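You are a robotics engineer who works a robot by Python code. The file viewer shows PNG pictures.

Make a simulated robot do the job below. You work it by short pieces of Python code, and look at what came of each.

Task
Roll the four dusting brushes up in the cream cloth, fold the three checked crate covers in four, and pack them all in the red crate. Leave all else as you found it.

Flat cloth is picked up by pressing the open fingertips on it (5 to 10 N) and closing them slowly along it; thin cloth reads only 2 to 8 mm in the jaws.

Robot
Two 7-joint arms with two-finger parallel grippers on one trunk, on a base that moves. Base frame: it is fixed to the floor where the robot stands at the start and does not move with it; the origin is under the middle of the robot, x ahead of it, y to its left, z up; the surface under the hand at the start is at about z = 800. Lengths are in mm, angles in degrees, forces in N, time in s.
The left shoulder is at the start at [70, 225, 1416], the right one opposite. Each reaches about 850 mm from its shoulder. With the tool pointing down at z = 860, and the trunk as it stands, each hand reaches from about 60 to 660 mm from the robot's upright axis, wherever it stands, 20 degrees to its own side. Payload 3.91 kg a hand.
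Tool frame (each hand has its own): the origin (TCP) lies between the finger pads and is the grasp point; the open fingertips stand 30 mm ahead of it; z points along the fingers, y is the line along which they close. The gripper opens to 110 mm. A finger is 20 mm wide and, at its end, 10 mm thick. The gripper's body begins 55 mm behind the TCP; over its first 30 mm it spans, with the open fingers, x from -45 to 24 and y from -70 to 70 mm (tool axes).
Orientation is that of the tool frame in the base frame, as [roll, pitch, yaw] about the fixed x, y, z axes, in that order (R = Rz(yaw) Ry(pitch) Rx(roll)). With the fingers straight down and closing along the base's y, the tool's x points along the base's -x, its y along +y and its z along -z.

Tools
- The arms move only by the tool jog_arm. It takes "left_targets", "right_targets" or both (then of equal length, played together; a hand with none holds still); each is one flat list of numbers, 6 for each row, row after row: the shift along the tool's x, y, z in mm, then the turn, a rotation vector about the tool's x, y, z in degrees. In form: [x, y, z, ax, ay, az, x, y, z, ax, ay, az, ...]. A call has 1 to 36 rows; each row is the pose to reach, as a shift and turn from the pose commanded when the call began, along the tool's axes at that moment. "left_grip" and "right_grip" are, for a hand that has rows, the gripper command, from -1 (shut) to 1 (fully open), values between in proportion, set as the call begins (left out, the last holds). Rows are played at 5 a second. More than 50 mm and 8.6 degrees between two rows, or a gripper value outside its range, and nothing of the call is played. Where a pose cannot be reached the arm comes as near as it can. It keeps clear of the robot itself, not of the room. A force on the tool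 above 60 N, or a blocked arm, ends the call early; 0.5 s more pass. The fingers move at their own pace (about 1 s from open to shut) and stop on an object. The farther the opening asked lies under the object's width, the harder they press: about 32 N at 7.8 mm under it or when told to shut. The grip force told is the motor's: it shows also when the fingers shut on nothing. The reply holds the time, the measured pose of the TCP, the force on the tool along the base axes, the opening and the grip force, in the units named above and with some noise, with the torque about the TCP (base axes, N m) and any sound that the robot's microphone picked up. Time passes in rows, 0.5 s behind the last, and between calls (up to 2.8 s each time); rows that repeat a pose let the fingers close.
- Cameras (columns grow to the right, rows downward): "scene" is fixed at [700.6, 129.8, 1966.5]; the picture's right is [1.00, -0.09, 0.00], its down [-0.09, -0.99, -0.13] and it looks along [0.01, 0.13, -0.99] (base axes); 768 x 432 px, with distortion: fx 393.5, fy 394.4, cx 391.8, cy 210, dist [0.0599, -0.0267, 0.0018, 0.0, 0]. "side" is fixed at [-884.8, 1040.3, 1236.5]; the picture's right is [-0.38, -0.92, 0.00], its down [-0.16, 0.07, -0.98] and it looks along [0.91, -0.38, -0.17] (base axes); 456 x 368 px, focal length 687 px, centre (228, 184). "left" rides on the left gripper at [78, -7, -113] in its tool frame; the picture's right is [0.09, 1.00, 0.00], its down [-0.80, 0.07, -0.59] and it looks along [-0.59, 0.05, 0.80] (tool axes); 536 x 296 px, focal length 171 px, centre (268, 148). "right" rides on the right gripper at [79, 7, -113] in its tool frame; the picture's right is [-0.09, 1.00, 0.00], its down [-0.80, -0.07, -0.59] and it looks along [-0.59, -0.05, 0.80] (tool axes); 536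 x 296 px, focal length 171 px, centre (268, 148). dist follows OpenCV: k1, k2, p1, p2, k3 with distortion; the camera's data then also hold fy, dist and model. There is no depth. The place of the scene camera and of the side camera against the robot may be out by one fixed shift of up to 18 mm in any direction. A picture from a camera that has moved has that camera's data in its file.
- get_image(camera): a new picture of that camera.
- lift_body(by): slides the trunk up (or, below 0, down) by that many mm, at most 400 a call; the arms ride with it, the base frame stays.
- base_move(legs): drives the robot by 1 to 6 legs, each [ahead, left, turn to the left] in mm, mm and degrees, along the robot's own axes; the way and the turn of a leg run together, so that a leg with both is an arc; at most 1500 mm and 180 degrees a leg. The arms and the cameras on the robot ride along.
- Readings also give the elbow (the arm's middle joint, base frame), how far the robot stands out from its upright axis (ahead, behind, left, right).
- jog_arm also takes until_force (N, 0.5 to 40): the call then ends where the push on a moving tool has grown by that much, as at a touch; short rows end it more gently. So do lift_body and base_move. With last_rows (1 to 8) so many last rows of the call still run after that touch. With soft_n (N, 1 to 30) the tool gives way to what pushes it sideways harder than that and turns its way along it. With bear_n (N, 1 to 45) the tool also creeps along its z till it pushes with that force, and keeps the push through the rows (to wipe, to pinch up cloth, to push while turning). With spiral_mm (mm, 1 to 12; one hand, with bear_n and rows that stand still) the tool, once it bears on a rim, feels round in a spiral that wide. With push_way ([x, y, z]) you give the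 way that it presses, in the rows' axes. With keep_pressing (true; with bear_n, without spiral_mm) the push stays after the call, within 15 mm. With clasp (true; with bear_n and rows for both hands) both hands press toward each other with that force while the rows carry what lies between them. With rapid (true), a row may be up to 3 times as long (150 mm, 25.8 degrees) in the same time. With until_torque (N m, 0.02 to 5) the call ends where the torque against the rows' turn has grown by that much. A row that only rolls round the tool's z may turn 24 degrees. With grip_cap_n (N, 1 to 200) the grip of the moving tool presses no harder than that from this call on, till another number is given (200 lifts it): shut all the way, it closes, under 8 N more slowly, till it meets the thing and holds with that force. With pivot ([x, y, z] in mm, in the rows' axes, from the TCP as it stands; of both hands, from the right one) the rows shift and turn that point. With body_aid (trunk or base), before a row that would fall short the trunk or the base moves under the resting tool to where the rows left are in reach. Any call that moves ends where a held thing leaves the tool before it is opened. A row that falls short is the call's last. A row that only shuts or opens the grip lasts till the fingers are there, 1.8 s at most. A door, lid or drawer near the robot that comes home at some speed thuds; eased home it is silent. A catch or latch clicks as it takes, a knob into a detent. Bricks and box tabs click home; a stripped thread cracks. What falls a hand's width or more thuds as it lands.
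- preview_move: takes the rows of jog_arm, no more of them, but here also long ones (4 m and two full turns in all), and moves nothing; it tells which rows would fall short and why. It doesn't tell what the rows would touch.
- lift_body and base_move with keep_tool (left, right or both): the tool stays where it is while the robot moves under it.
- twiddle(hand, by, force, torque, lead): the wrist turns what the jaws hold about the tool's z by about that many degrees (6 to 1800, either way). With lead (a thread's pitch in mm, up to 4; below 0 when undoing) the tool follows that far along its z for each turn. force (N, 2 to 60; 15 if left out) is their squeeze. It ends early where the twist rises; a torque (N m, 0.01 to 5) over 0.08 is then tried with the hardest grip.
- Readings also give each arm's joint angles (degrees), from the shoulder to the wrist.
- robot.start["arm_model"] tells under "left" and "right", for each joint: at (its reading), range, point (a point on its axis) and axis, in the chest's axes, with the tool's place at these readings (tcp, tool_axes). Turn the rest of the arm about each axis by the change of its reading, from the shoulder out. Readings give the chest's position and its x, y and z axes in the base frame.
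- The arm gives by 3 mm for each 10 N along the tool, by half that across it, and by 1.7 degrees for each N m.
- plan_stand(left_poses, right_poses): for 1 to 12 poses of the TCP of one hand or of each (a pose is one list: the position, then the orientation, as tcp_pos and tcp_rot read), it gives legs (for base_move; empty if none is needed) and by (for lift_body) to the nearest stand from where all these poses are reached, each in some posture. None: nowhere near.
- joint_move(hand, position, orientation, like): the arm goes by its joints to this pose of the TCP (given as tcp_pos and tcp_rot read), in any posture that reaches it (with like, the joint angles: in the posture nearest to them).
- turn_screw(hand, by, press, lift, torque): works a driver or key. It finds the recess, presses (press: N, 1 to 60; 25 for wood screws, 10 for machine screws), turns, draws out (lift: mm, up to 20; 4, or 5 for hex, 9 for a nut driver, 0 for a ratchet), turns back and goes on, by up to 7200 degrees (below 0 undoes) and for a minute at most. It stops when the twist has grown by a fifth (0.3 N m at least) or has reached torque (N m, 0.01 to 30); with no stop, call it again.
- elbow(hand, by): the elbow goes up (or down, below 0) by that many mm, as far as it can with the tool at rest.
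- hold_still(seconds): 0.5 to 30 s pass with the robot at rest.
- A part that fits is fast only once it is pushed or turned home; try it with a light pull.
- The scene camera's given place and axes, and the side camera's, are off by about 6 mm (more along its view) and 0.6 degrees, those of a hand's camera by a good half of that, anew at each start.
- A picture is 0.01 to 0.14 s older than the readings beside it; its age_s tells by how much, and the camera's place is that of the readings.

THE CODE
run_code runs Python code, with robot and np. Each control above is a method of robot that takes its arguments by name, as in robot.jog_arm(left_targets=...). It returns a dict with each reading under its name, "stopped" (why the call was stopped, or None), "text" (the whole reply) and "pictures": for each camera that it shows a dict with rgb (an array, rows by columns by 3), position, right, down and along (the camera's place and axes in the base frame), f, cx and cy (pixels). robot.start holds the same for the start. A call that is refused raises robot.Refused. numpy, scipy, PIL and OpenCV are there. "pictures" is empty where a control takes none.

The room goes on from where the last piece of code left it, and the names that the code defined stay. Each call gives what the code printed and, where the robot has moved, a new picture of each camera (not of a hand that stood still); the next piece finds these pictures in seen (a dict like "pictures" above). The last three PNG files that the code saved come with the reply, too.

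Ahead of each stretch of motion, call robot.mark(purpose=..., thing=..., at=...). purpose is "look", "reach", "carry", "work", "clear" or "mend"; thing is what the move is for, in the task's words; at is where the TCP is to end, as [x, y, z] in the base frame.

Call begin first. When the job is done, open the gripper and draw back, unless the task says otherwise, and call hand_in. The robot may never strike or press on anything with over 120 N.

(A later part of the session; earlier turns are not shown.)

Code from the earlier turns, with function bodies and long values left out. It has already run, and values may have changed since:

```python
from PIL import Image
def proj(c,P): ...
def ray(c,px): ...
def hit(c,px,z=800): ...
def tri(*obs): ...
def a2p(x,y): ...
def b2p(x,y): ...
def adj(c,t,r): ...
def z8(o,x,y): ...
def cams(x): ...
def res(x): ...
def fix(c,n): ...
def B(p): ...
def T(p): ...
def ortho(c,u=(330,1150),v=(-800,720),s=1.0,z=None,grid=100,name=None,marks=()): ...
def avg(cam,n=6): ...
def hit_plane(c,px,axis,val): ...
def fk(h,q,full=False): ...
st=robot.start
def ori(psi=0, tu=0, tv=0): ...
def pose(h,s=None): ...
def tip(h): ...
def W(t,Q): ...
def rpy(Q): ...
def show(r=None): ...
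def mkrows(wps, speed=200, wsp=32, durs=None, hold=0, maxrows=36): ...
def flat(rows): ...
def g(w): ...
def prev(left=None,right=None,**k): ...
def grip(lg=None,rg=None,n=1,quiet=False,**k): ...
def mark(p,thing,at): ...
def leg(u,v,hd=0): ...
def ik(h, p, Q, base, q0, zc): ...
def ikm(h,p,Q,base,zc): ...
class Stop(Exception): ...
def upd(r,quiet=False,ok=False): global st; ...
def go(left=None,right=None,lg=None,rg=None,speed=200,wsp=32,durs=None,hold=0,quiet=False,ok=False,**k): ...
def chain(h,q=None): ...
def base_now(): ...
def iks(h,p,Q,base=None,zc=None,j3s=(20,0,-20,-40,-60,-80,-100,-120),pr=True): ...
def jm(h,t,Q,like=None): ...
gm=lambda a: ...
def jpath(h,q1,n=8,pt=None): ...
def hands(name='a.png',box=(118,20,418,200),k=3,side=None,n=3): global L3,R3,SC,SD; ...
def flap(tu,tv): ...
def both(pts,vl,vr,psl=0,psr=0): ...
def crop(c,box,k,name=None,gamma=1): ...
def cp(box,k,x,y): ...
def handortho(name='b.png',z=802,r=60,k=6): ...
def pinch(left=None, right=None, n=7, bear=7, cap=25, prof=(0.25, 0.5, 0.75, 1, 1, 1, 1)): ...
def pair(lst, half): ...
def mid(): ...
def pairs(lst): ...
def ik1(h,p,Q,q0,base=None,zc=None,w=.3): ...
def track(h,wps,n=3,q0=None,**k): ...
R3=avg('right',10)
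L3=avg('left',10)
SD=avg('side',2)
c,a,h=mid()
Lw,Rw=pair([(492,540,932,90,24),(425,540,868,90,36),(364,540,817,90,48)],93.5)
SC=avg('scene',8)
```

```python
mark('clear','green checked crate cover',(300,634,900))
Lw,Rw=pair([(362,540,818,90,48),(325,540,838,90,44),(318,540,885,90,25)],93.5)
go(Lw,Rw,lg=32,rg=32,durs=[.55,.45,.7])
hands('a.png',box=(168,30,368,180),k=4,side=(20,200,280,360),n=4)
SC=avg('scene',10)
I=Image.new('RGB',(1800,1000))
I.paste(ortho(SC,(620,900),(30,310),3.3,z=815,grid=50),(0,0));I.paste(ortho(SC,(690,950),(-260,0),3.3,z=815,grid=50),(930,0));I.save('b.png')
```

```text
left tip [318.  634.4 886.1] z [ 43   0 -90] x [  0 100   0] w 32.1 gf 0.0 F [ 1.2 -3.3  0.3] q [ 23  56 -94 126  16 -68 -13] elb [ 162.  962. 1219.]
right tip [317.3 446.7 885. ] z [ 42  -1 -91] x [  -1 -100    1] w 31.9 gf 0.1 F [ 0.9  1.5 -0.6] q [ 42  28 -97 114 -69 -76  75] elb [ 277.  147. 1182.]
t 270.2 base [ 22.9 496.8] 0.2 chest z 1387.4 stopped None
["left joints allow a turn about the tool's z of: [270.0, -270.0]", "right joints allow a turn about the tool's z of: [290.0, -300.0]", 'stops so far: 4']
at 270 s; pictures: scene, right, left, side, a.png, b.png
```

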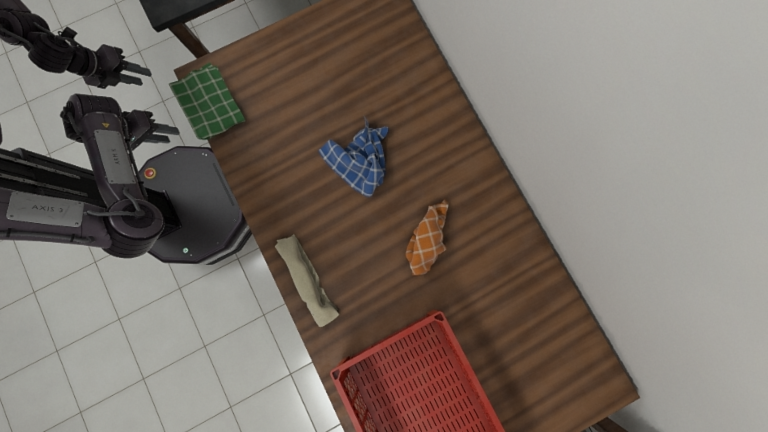

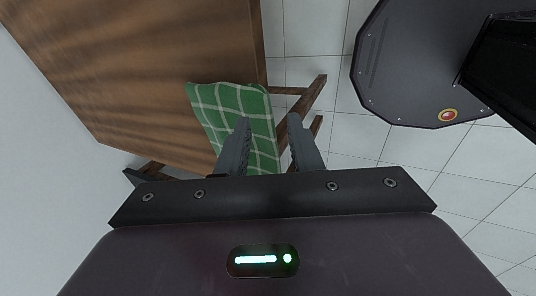

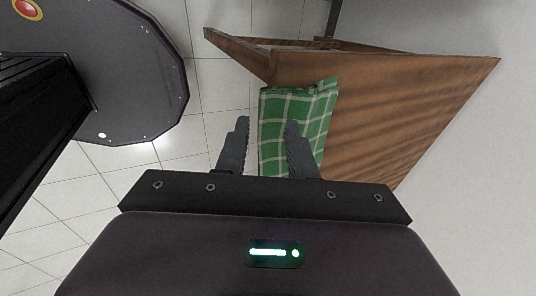

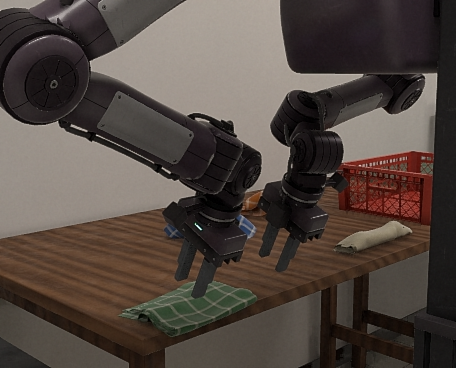

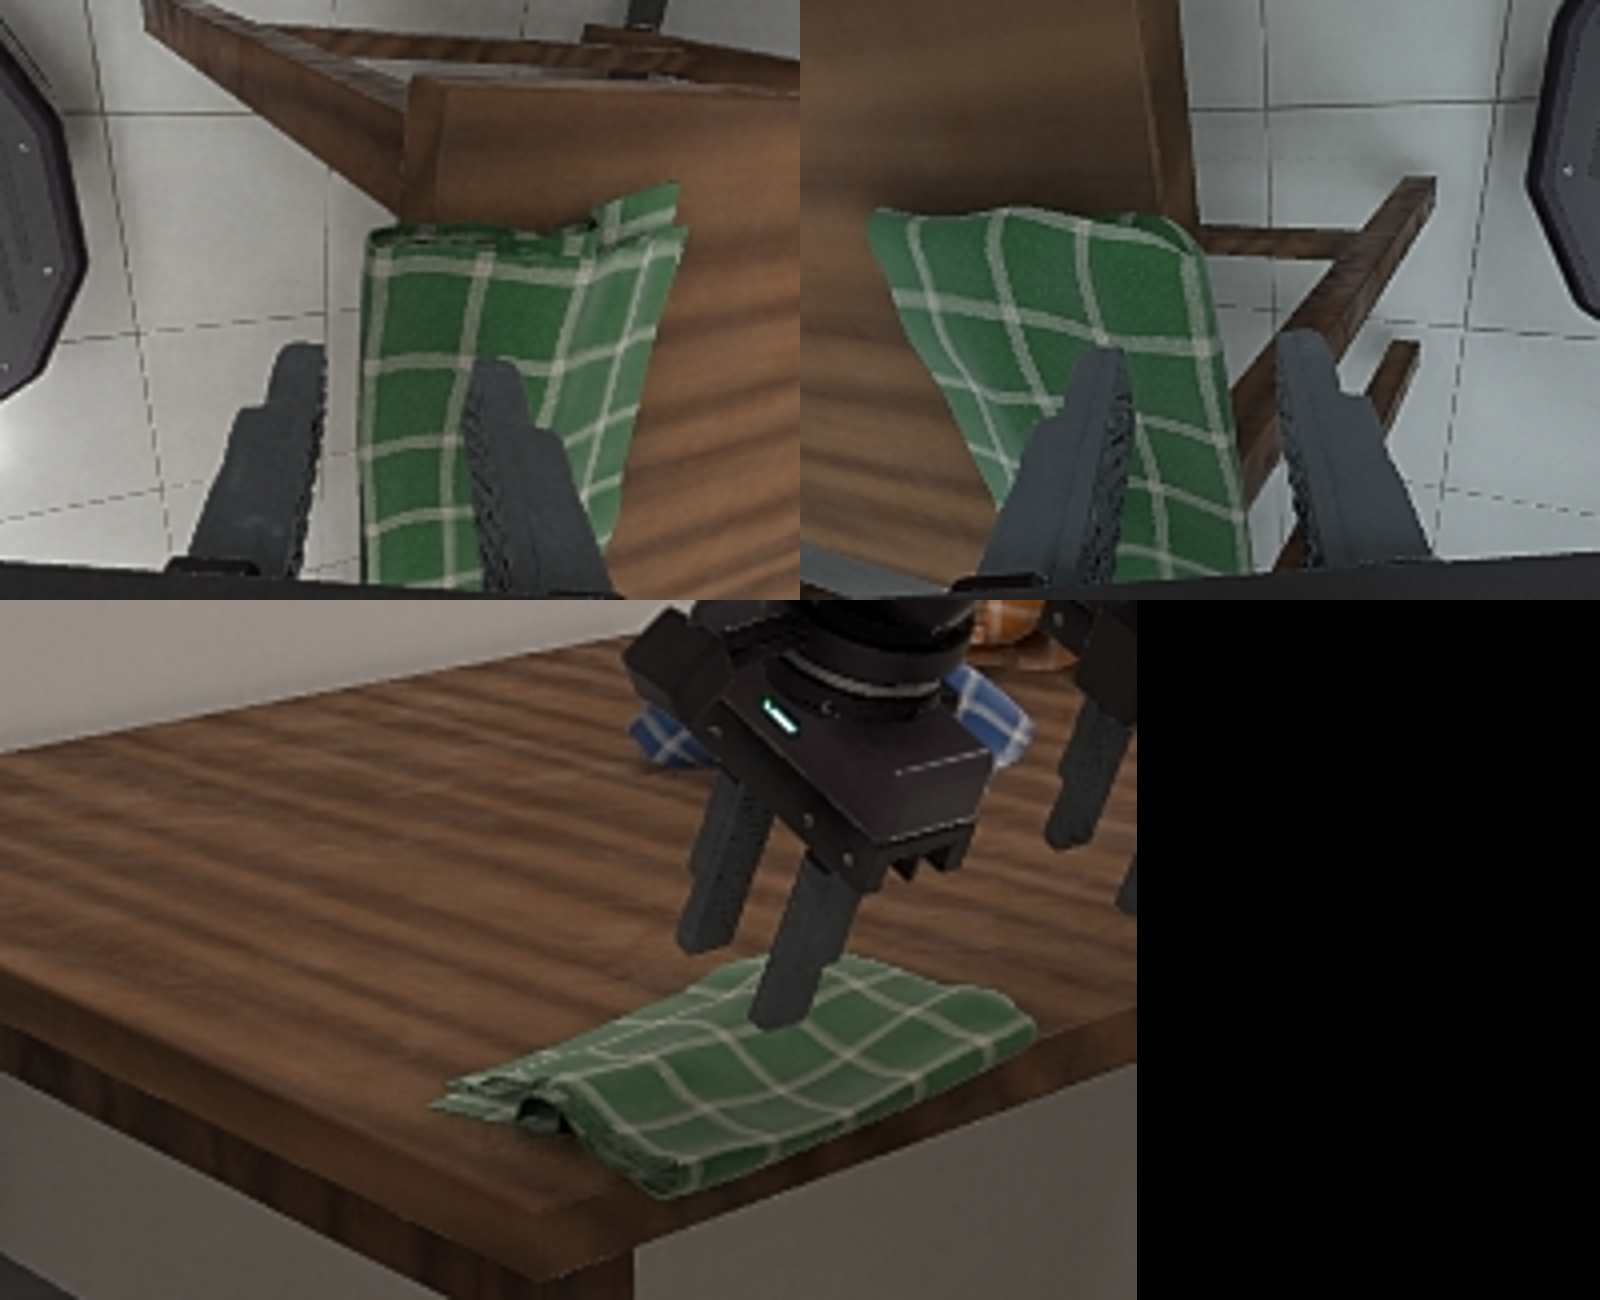

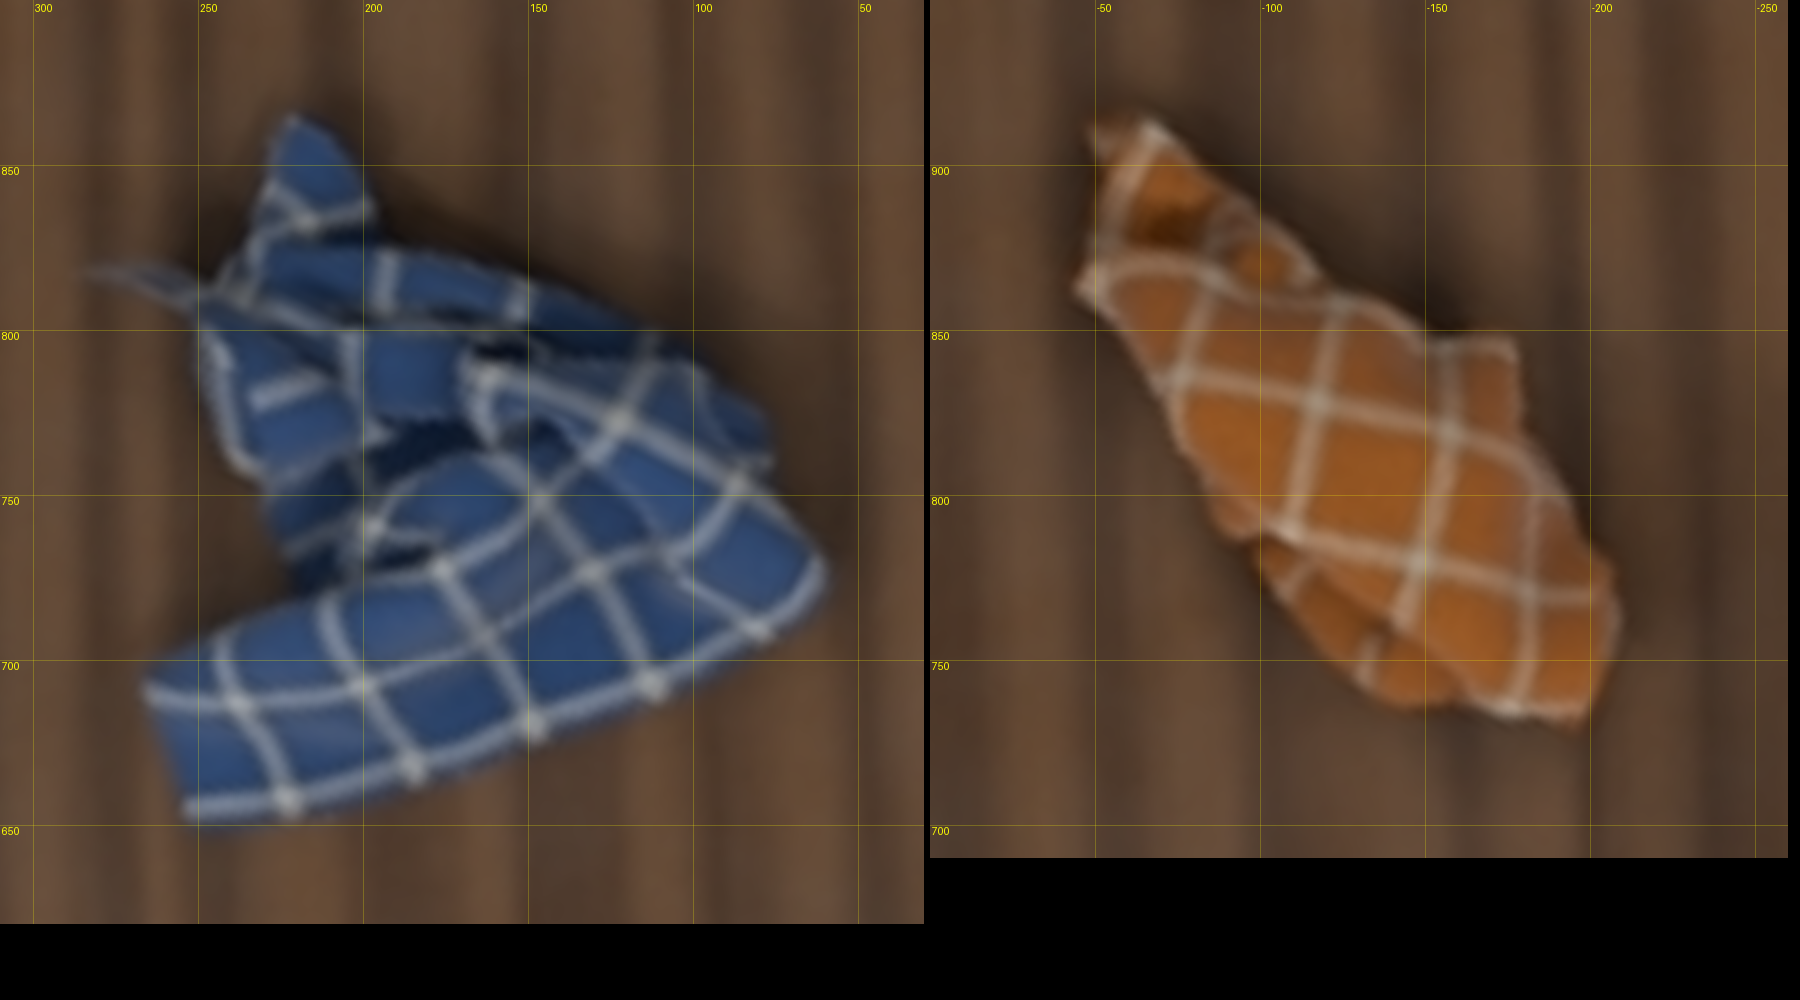

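```python
mark('reach','blue checked crate cover',(513,307,912))
upd(robot.base_move(legs=[leg(230,170,0)]),quiet=True)
L=[W((590,275,890),ori(-35,12,0)),W((640,250,872),ori(12,5,0))]
R=[W((640,85,905),ori(62,12,0)),W((735,50,895),ori(60,5,0))]
show();r=prev(L,R,wsp=40)
```

```text
left tip [530.2 307.4 886.2] z [ 42   0 -91] x [  0 100   0] w 32.1 gf 0.1 F [ 2.3 -0.6 -1.7] q [ 22  57 -92 126  14 -69 -12] elb [ 370.  635. 1218.]
right tip [530.2 120.3 884.4] z [ 42   0 -91] x [   0 -100    0] w 31.9 gf 0.0 F [0.3 1.  0.9] q [ 42  28 -97 114 -69 -76  75] elb [ 491. -179. 1182.]
t 273.3 base [238.6 169.3] 0.3 chest z 1387.4 stopped None
['stops so far: 4']
15 rows: every row is in reach
at 273 s; pictures: scene, right, left, side
```

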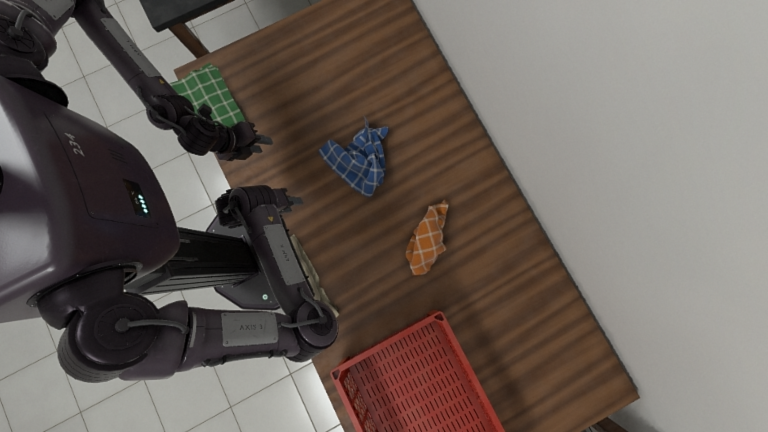

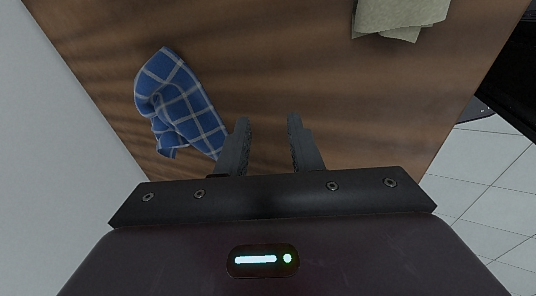

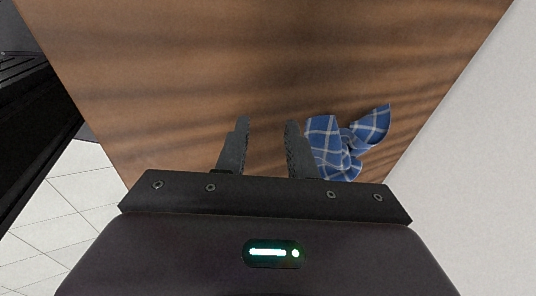

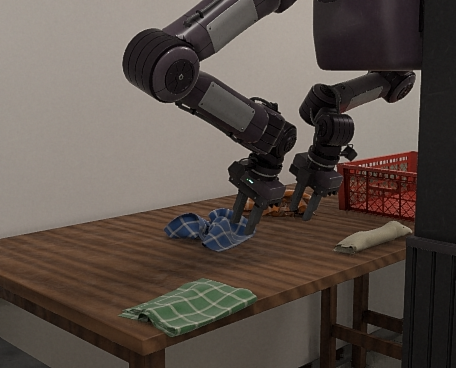

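```python
L=[W((600,270,885),ori(-38,14,0)),W((655,232,862),ori(12,4,0))]
R=[W((655,80,900),ori(98,14,0)),W((760,55,890),ori(105,4,0))]
mark('reach','blue checked crate cover',(655,232,892))
go(L,R,lg=46,rg=46,wsp=40)
hands('a.png',box=(118,20,418,200),k=3,side=(140,180,300,280),n=8)
I=Image.new('RGB',(1800,900))
I.paste(crop(R3,(190,70,340,190),6,gamma=.7),(0,0));I.paste(crop(L3,(110,70,310,190),4.5,gamma=.7),(900,0));I.save('b.png')
```

```text
left tip [654.3 231.1 862.4] z [   7    0 -100] x [-98 -20  -7] w 46.2 gf 0.1 F [-1.  -2.2  0.3] q [ -1   3 -30  95   8 -89  34] elb [ 317.  401. 1087.]
right tip [760.   54.7 890.8] z [   7    0 -100] x [ 26 -97   2] w 46.0 gf 0.0 F [-0.6  0.4  0.7] q [ 63  25 -87  71 -71 -23  27] elb [ 563. -160. 1263.]
t 276.7 base [238.6 169.3] 0.3 chest z 1387.4 stopped None
["left joints allow a turn about the tool's z of: [290.0, -150.0]", "right joints allow a turn about the tool's z of: [320.0, -230.0]", 'stops so far: 4']
at 277 s; pictures: scene, right, left, side, a.png, b.png
```

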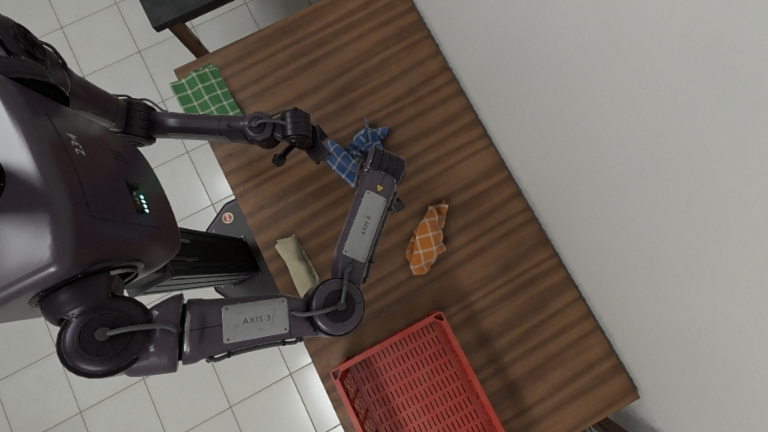

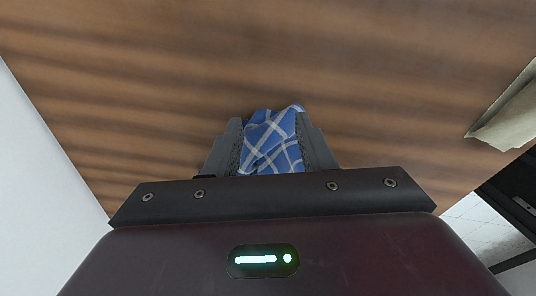

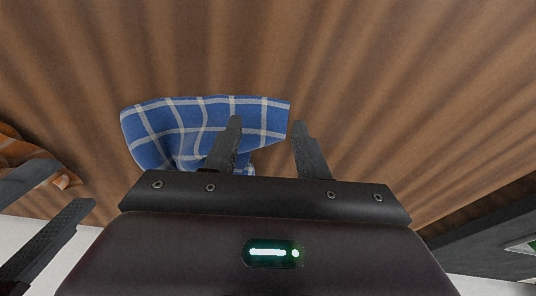

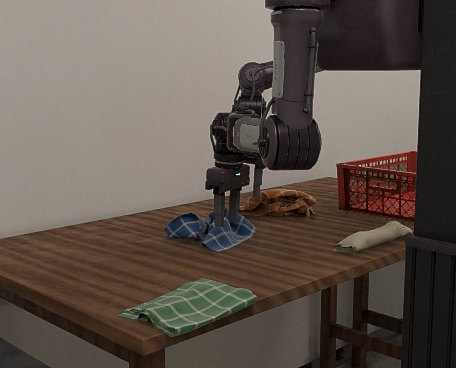

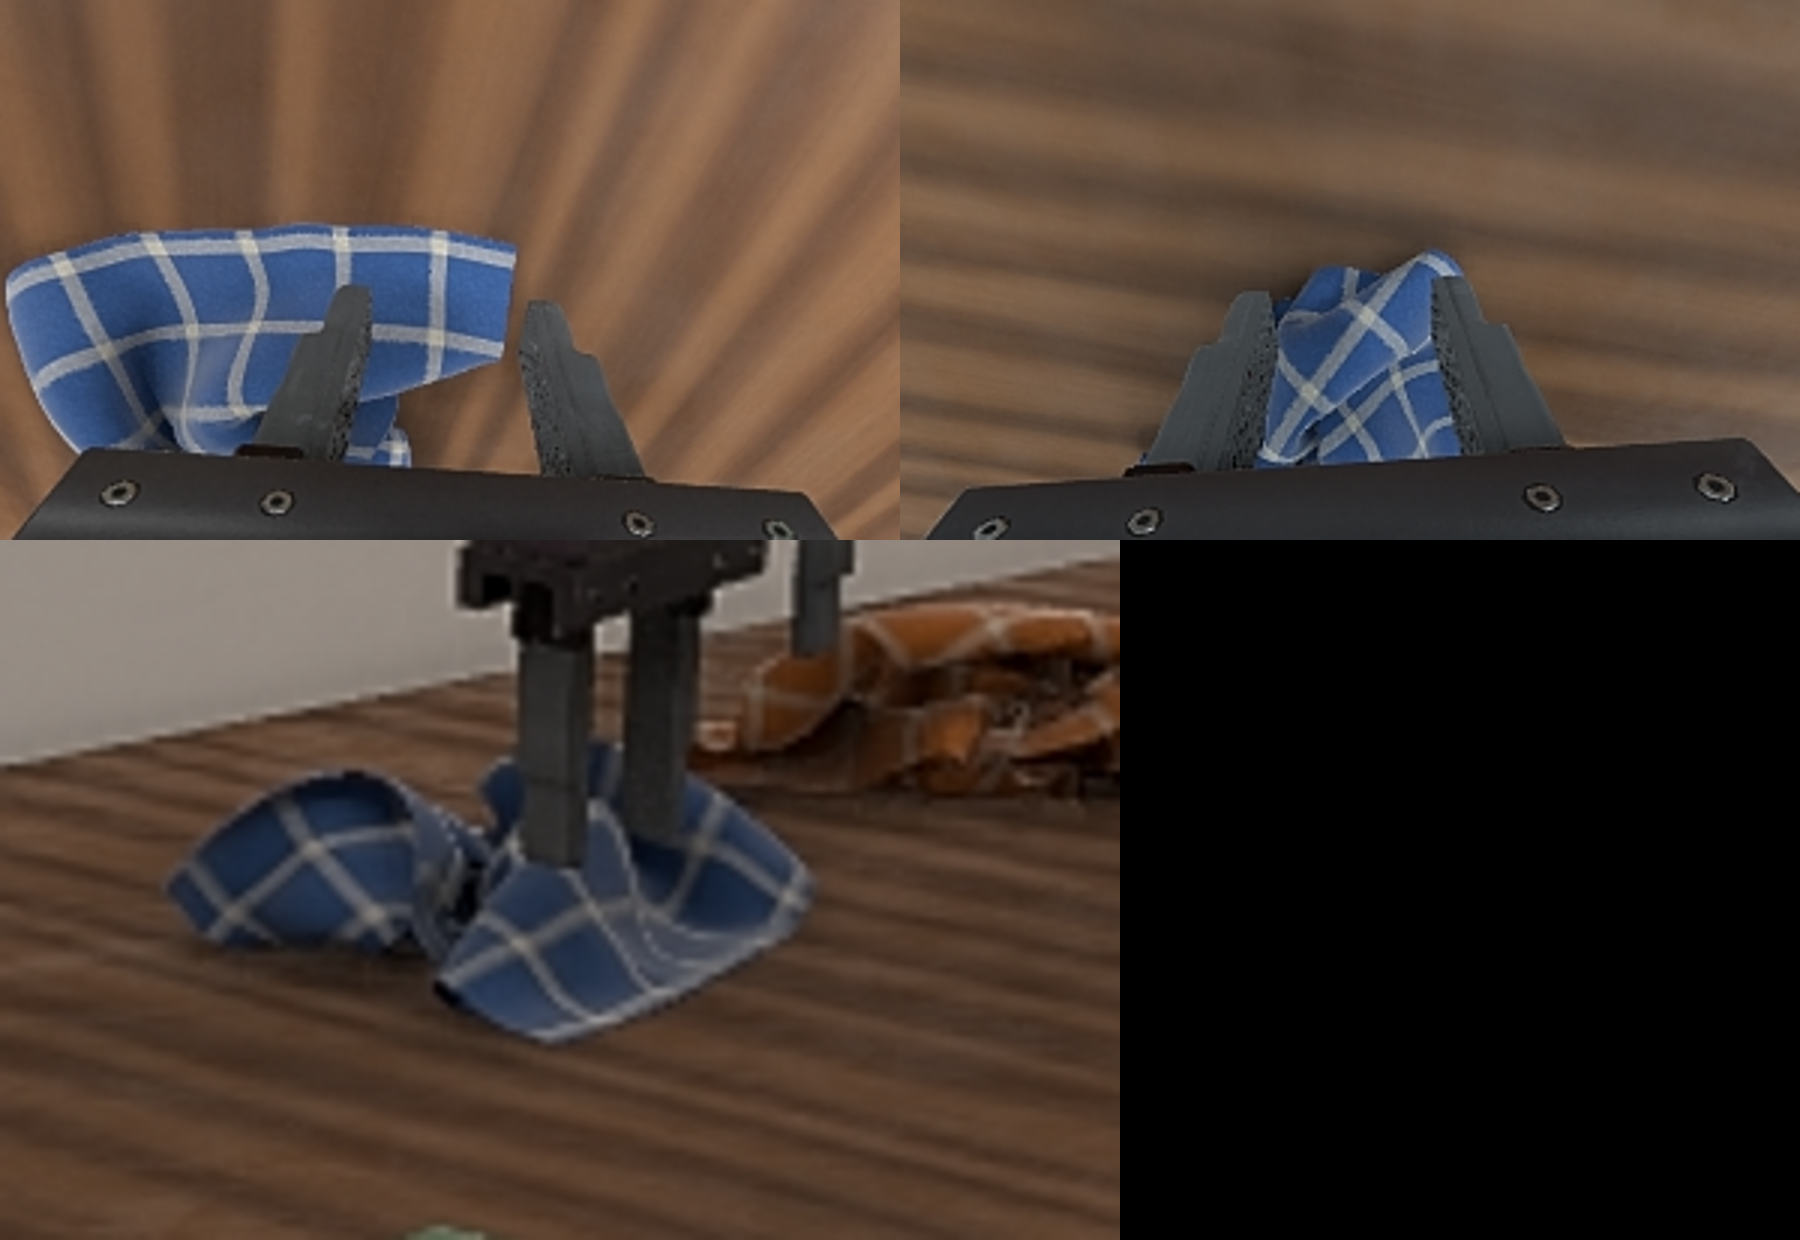

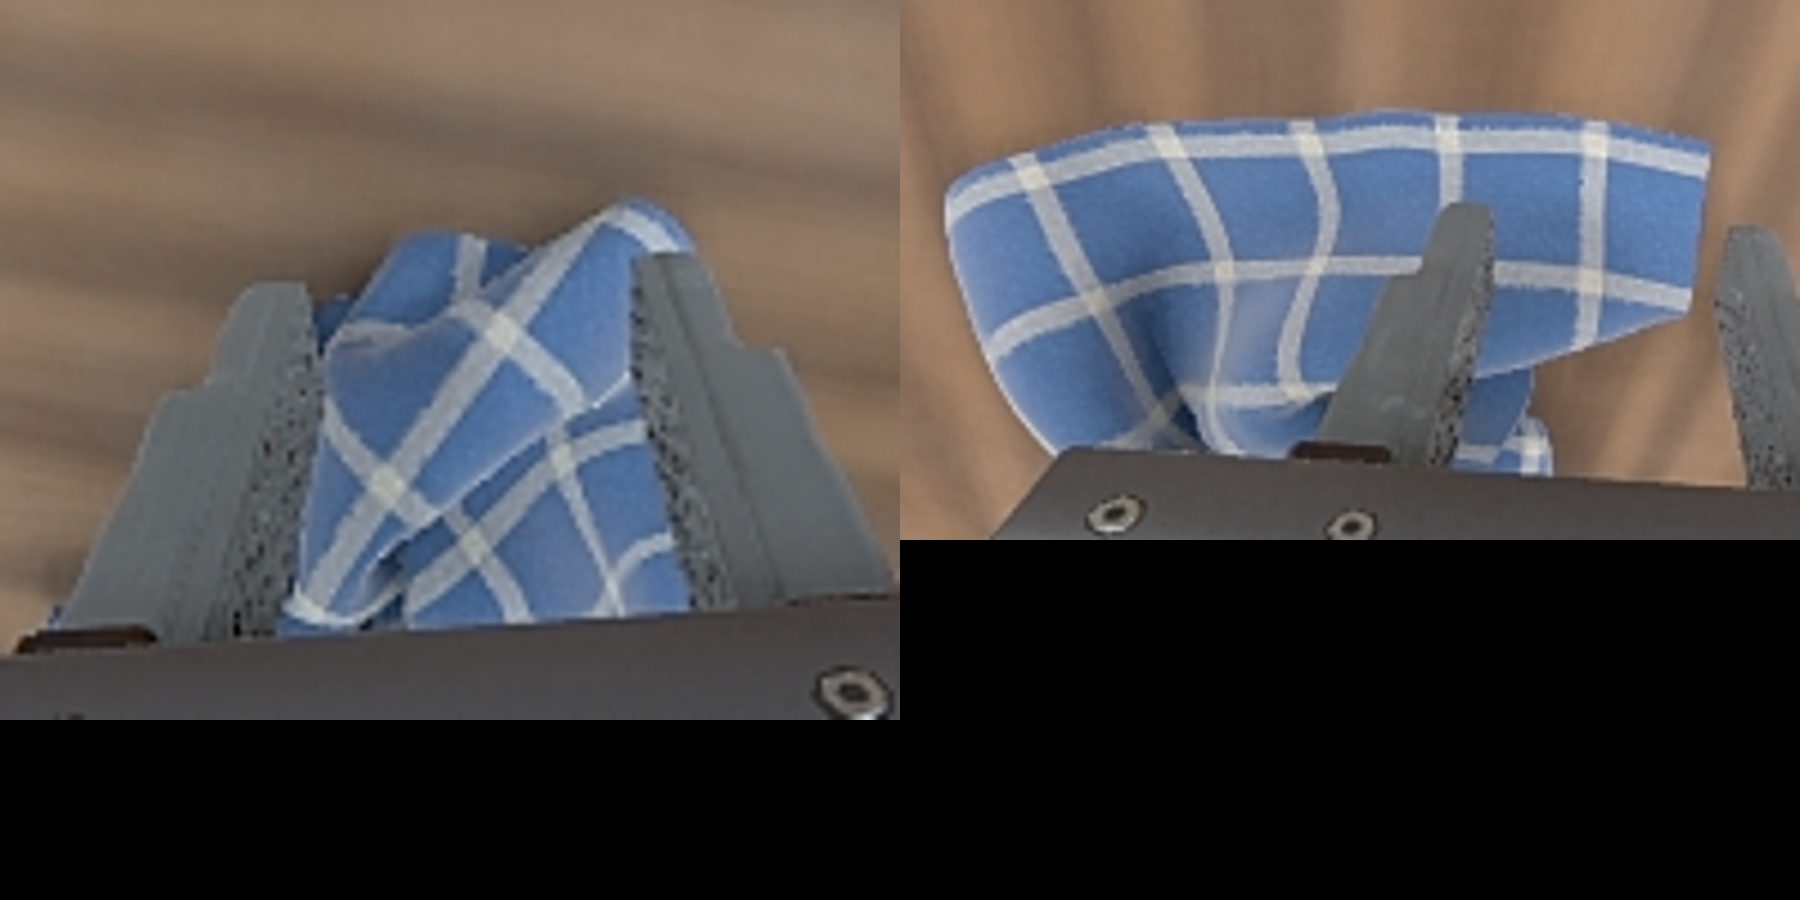

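```python
SC=avg('scene',6)
I=Image.new('RGB',(1800,900))
I.paste(ortho(L3,(620,770),(140,290),6,z=803,grid=20),(0,0));I.paste(ortho(SC,(620,770),(140,290),6,z=803,grid=20),(900,0));I.save('b.png')
for a,b in (((290,101.5),(218.5,251.5)),((263.5,128.5),(214.5,238)),((264.5,101),(226,248.5))):
    p,e=tri((L3,a),(SD,b));print(T(p),e)
```

```text
[650.2 257.  802. ] [1.1, 1.1]
[685.9 234.3 822.2] [0.2, 0.2]
[658.3 226.4 801.7] [1.9, 1.9]
at 277 s; pictures: b.png
```

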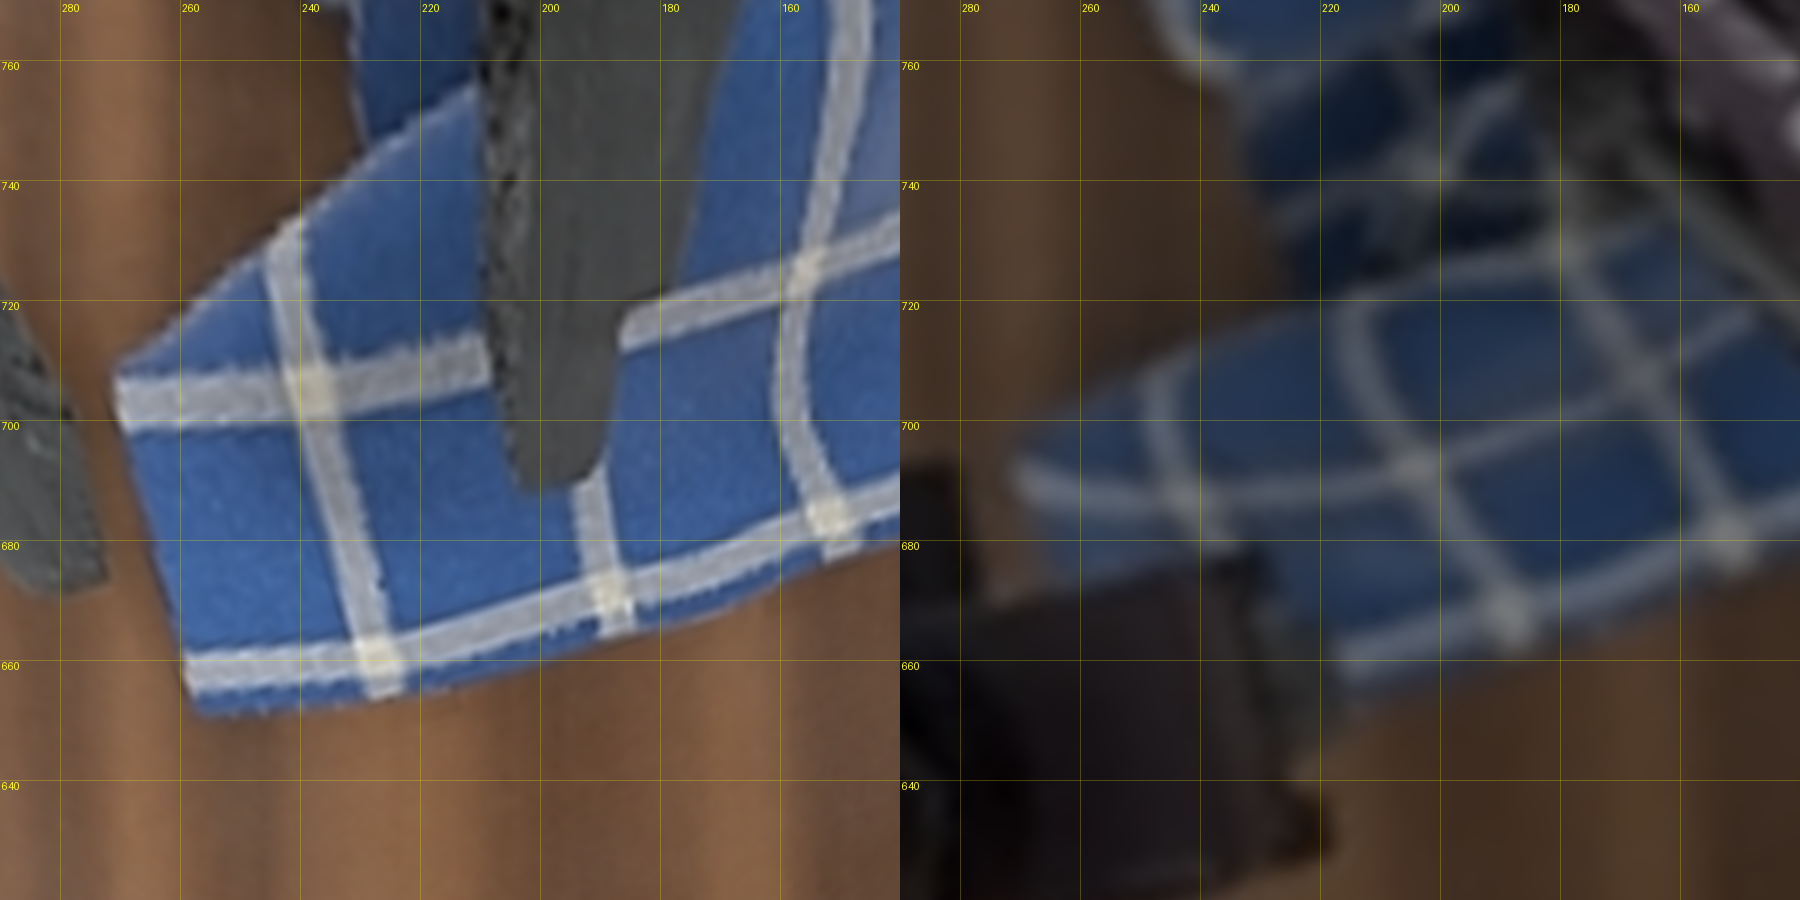

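```python
mark('reach','blue checked crate cover',(669,229,830))
go([W((667,229,825),ori(10,1,0)),W((669,229,799.8),ori(10,0,0))],speed=[110,45],quiet=True)
pinch(left=(3.7,-21),cap=200)
assert 1.2<st['left_grip_width']<9
L=[W((650,240,860),ori(10,12,0)),W((600,345,900),ori(5,25,0))]
track('left',L,2)
mark('work','blue checked crate cover',(588,345,927))
go(L,speed=140)
hands('a.png',box=(68,0,468,296),k=2,side=(100,170,300,290),n=5)
ortho(SC,(540,900),(0,420),2.8,z=815,grid=50,name='b.png')
```

```text
left tip [673.9 207.6 802.5] z [   1    0 -100] x [-98 -18  -1] w 5.3 gf 4.3 F [-0.3 -0.1  8.5] q [  6  -4 -28  76   6 -82  32] elb [ 353.  366. 1092.]
right tip [760.1  54.2 890.6] z [   7    0 -100] x [ 26 -97   2] w 46.0 gf 0.2 F [0.2 0.2 0.3] q [ 63  25 -87  71 -71 -23  27] elb [ 563. -160. 1263.]
t 279.8 base [238.6 169.3] 0.3 chest z 1387.5 stopped None
["left joints allow a turn about the tool's z of: [350.0, -40.0]", 'stops so far: 4']
l [  0   2 -31  88   8 -82  33] 0.0 [ 324.  395. 1088.]
l [ -5   9 -34 100  10 -81  34] 0.0 [ 300.  430. 1090.]
l [-15  19 -30 113  10 -75  33] 0.0 [ 249.  480. 1107.]
l [-29  26 -21 123   7 -65  31] 0.0 [ 193.  516. 1139.]
left tip [599.4 346.1 897.1] z [ 41   0 -91] x [-91  -8 -41] w 2.4 gf 32.5 F [ 2.1 -1.8  0.4] q [-29  26 -22 123   7 -65  31] elb [ 190.  516. 1138.]
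right tip [760.4  54.8 890.4] z [   7    0 -100] x [ 26 -97   2] w 46.0 gf 0.0 F [0.4 0.4 0.4] q [ 63  24 -87  71 -71 -23  27] elb [ 563. -160. 1263.]
t 282.1 base [238.6 169.3] 0.3 chest z 1387.4 stopped None
["left joints allow a turn about the tool's z of: [330.0, -80.0]", 'stops so far: 4']
at 282 s; pictures: scene, left, side, a.png, b.png
```

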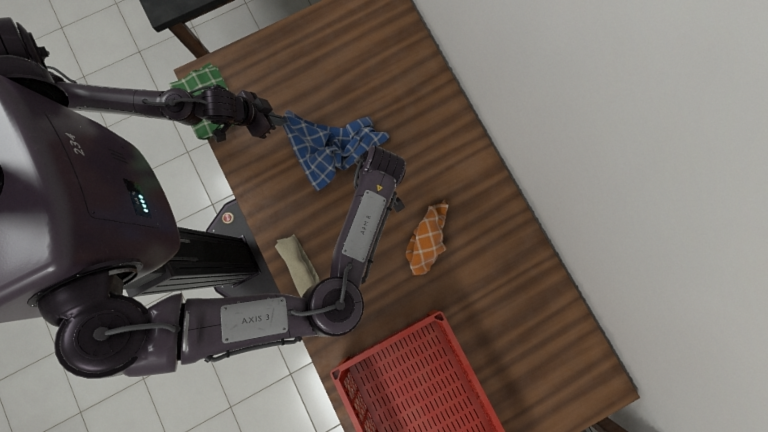

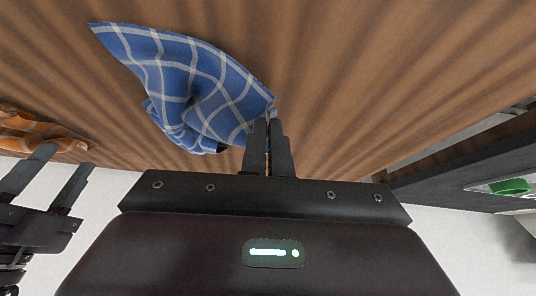

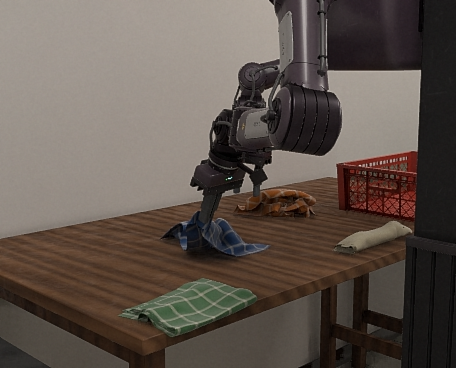

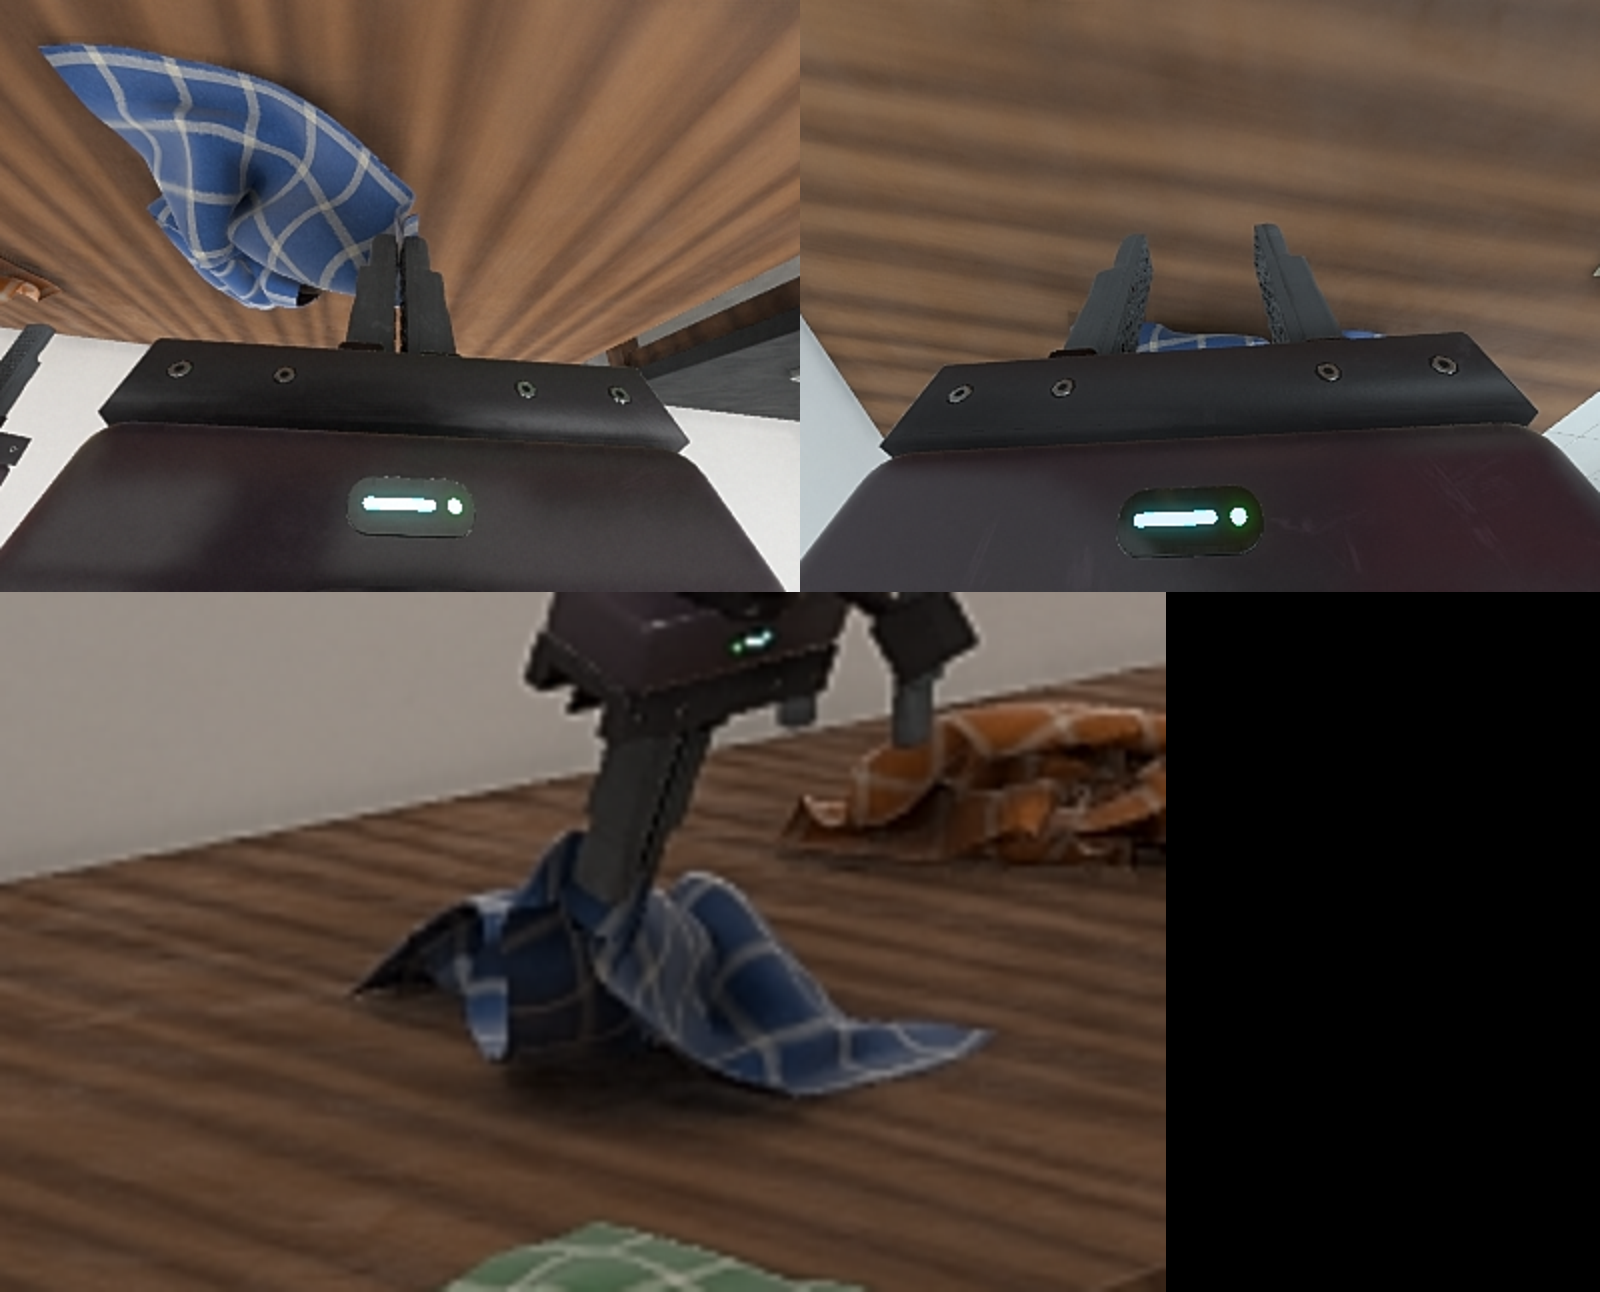

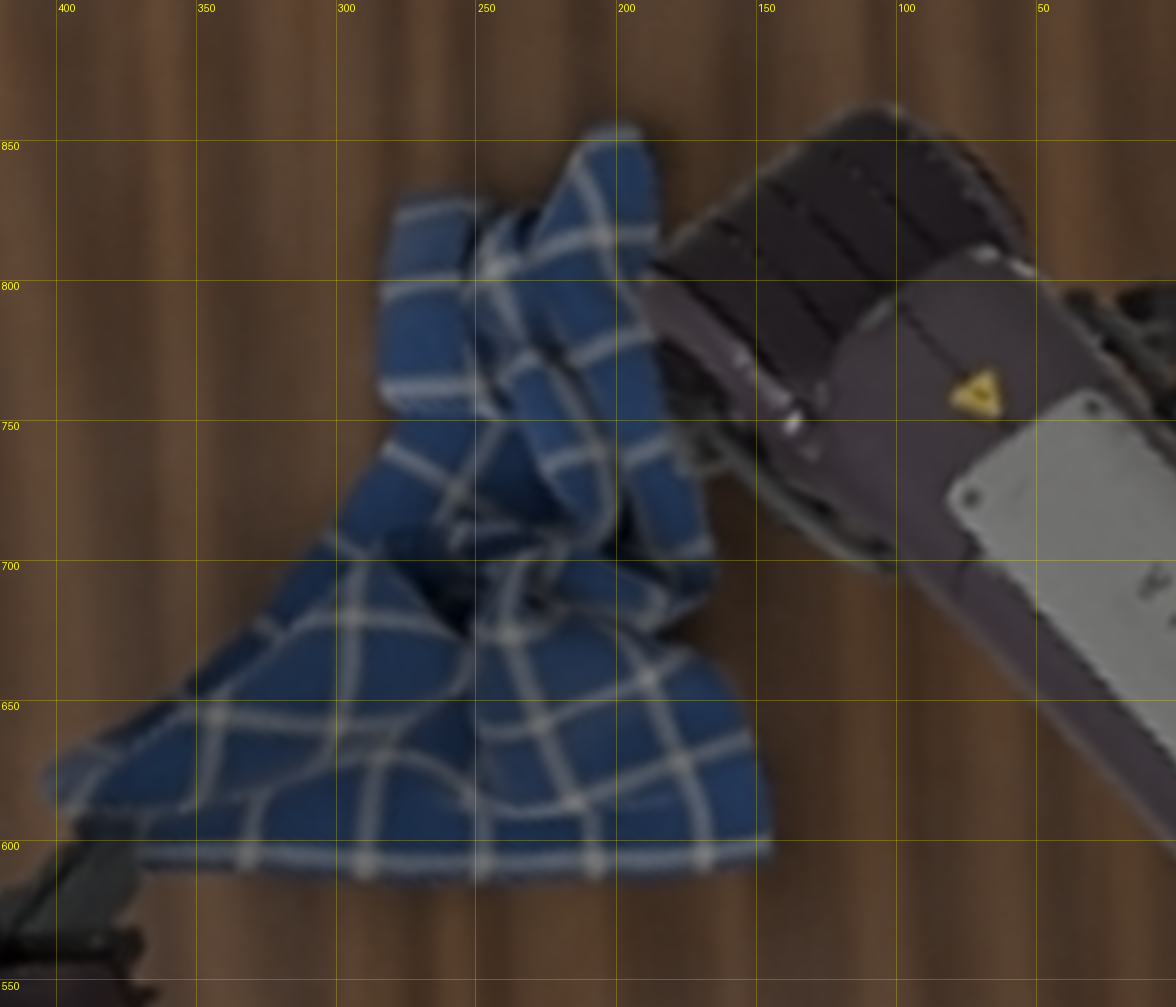

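```python
p,e=tri((L3,(88,23.5)),(SD,(270.5,245.5)));print(T(p),e)
R=[W((660,95,878),ori(52,4,0)),W((603,170,842),ori(0,2,0))]
mark('reach','blue checked crate cover',(603,172,830))
go(right=R,wsp=41)
hands('a.png',box=(118,20,418,200),k=3,side=(160,170,320,290),n=4)
handortho('b.png',z=808,r=60,k=6)
```

```text
[594.9 142.5 804.2] [0.2, 0.2]
left tip [599.5 345.9 897.1] z [ 41   0 -91] x [-91  -9 -41] w 2.4 gf 32.0 F [ 1.1 -1.6  0.7] q [-28  26 -22 123   7 -65  31] elb [ 190.  516. 1137.]
right tip [603.4 169.8 841.1] z [   4    0 -100] x [-100    0   -4] w 46.0 gf 0.1 F [-0.6  0.8  0.2] q [ 42  15 -78  82 -76 -47 146] elb [ 509. -112. 1169.]
t 286.8 base [238.6 169.3] 0.3 chest z 1386.9 stopped None
["right joints allow a turn about the tool's z of: [190.0, -360.0]", 'stops so far: 4']
at 287 s; pictures: scene, right, side, a.png, b.png
```

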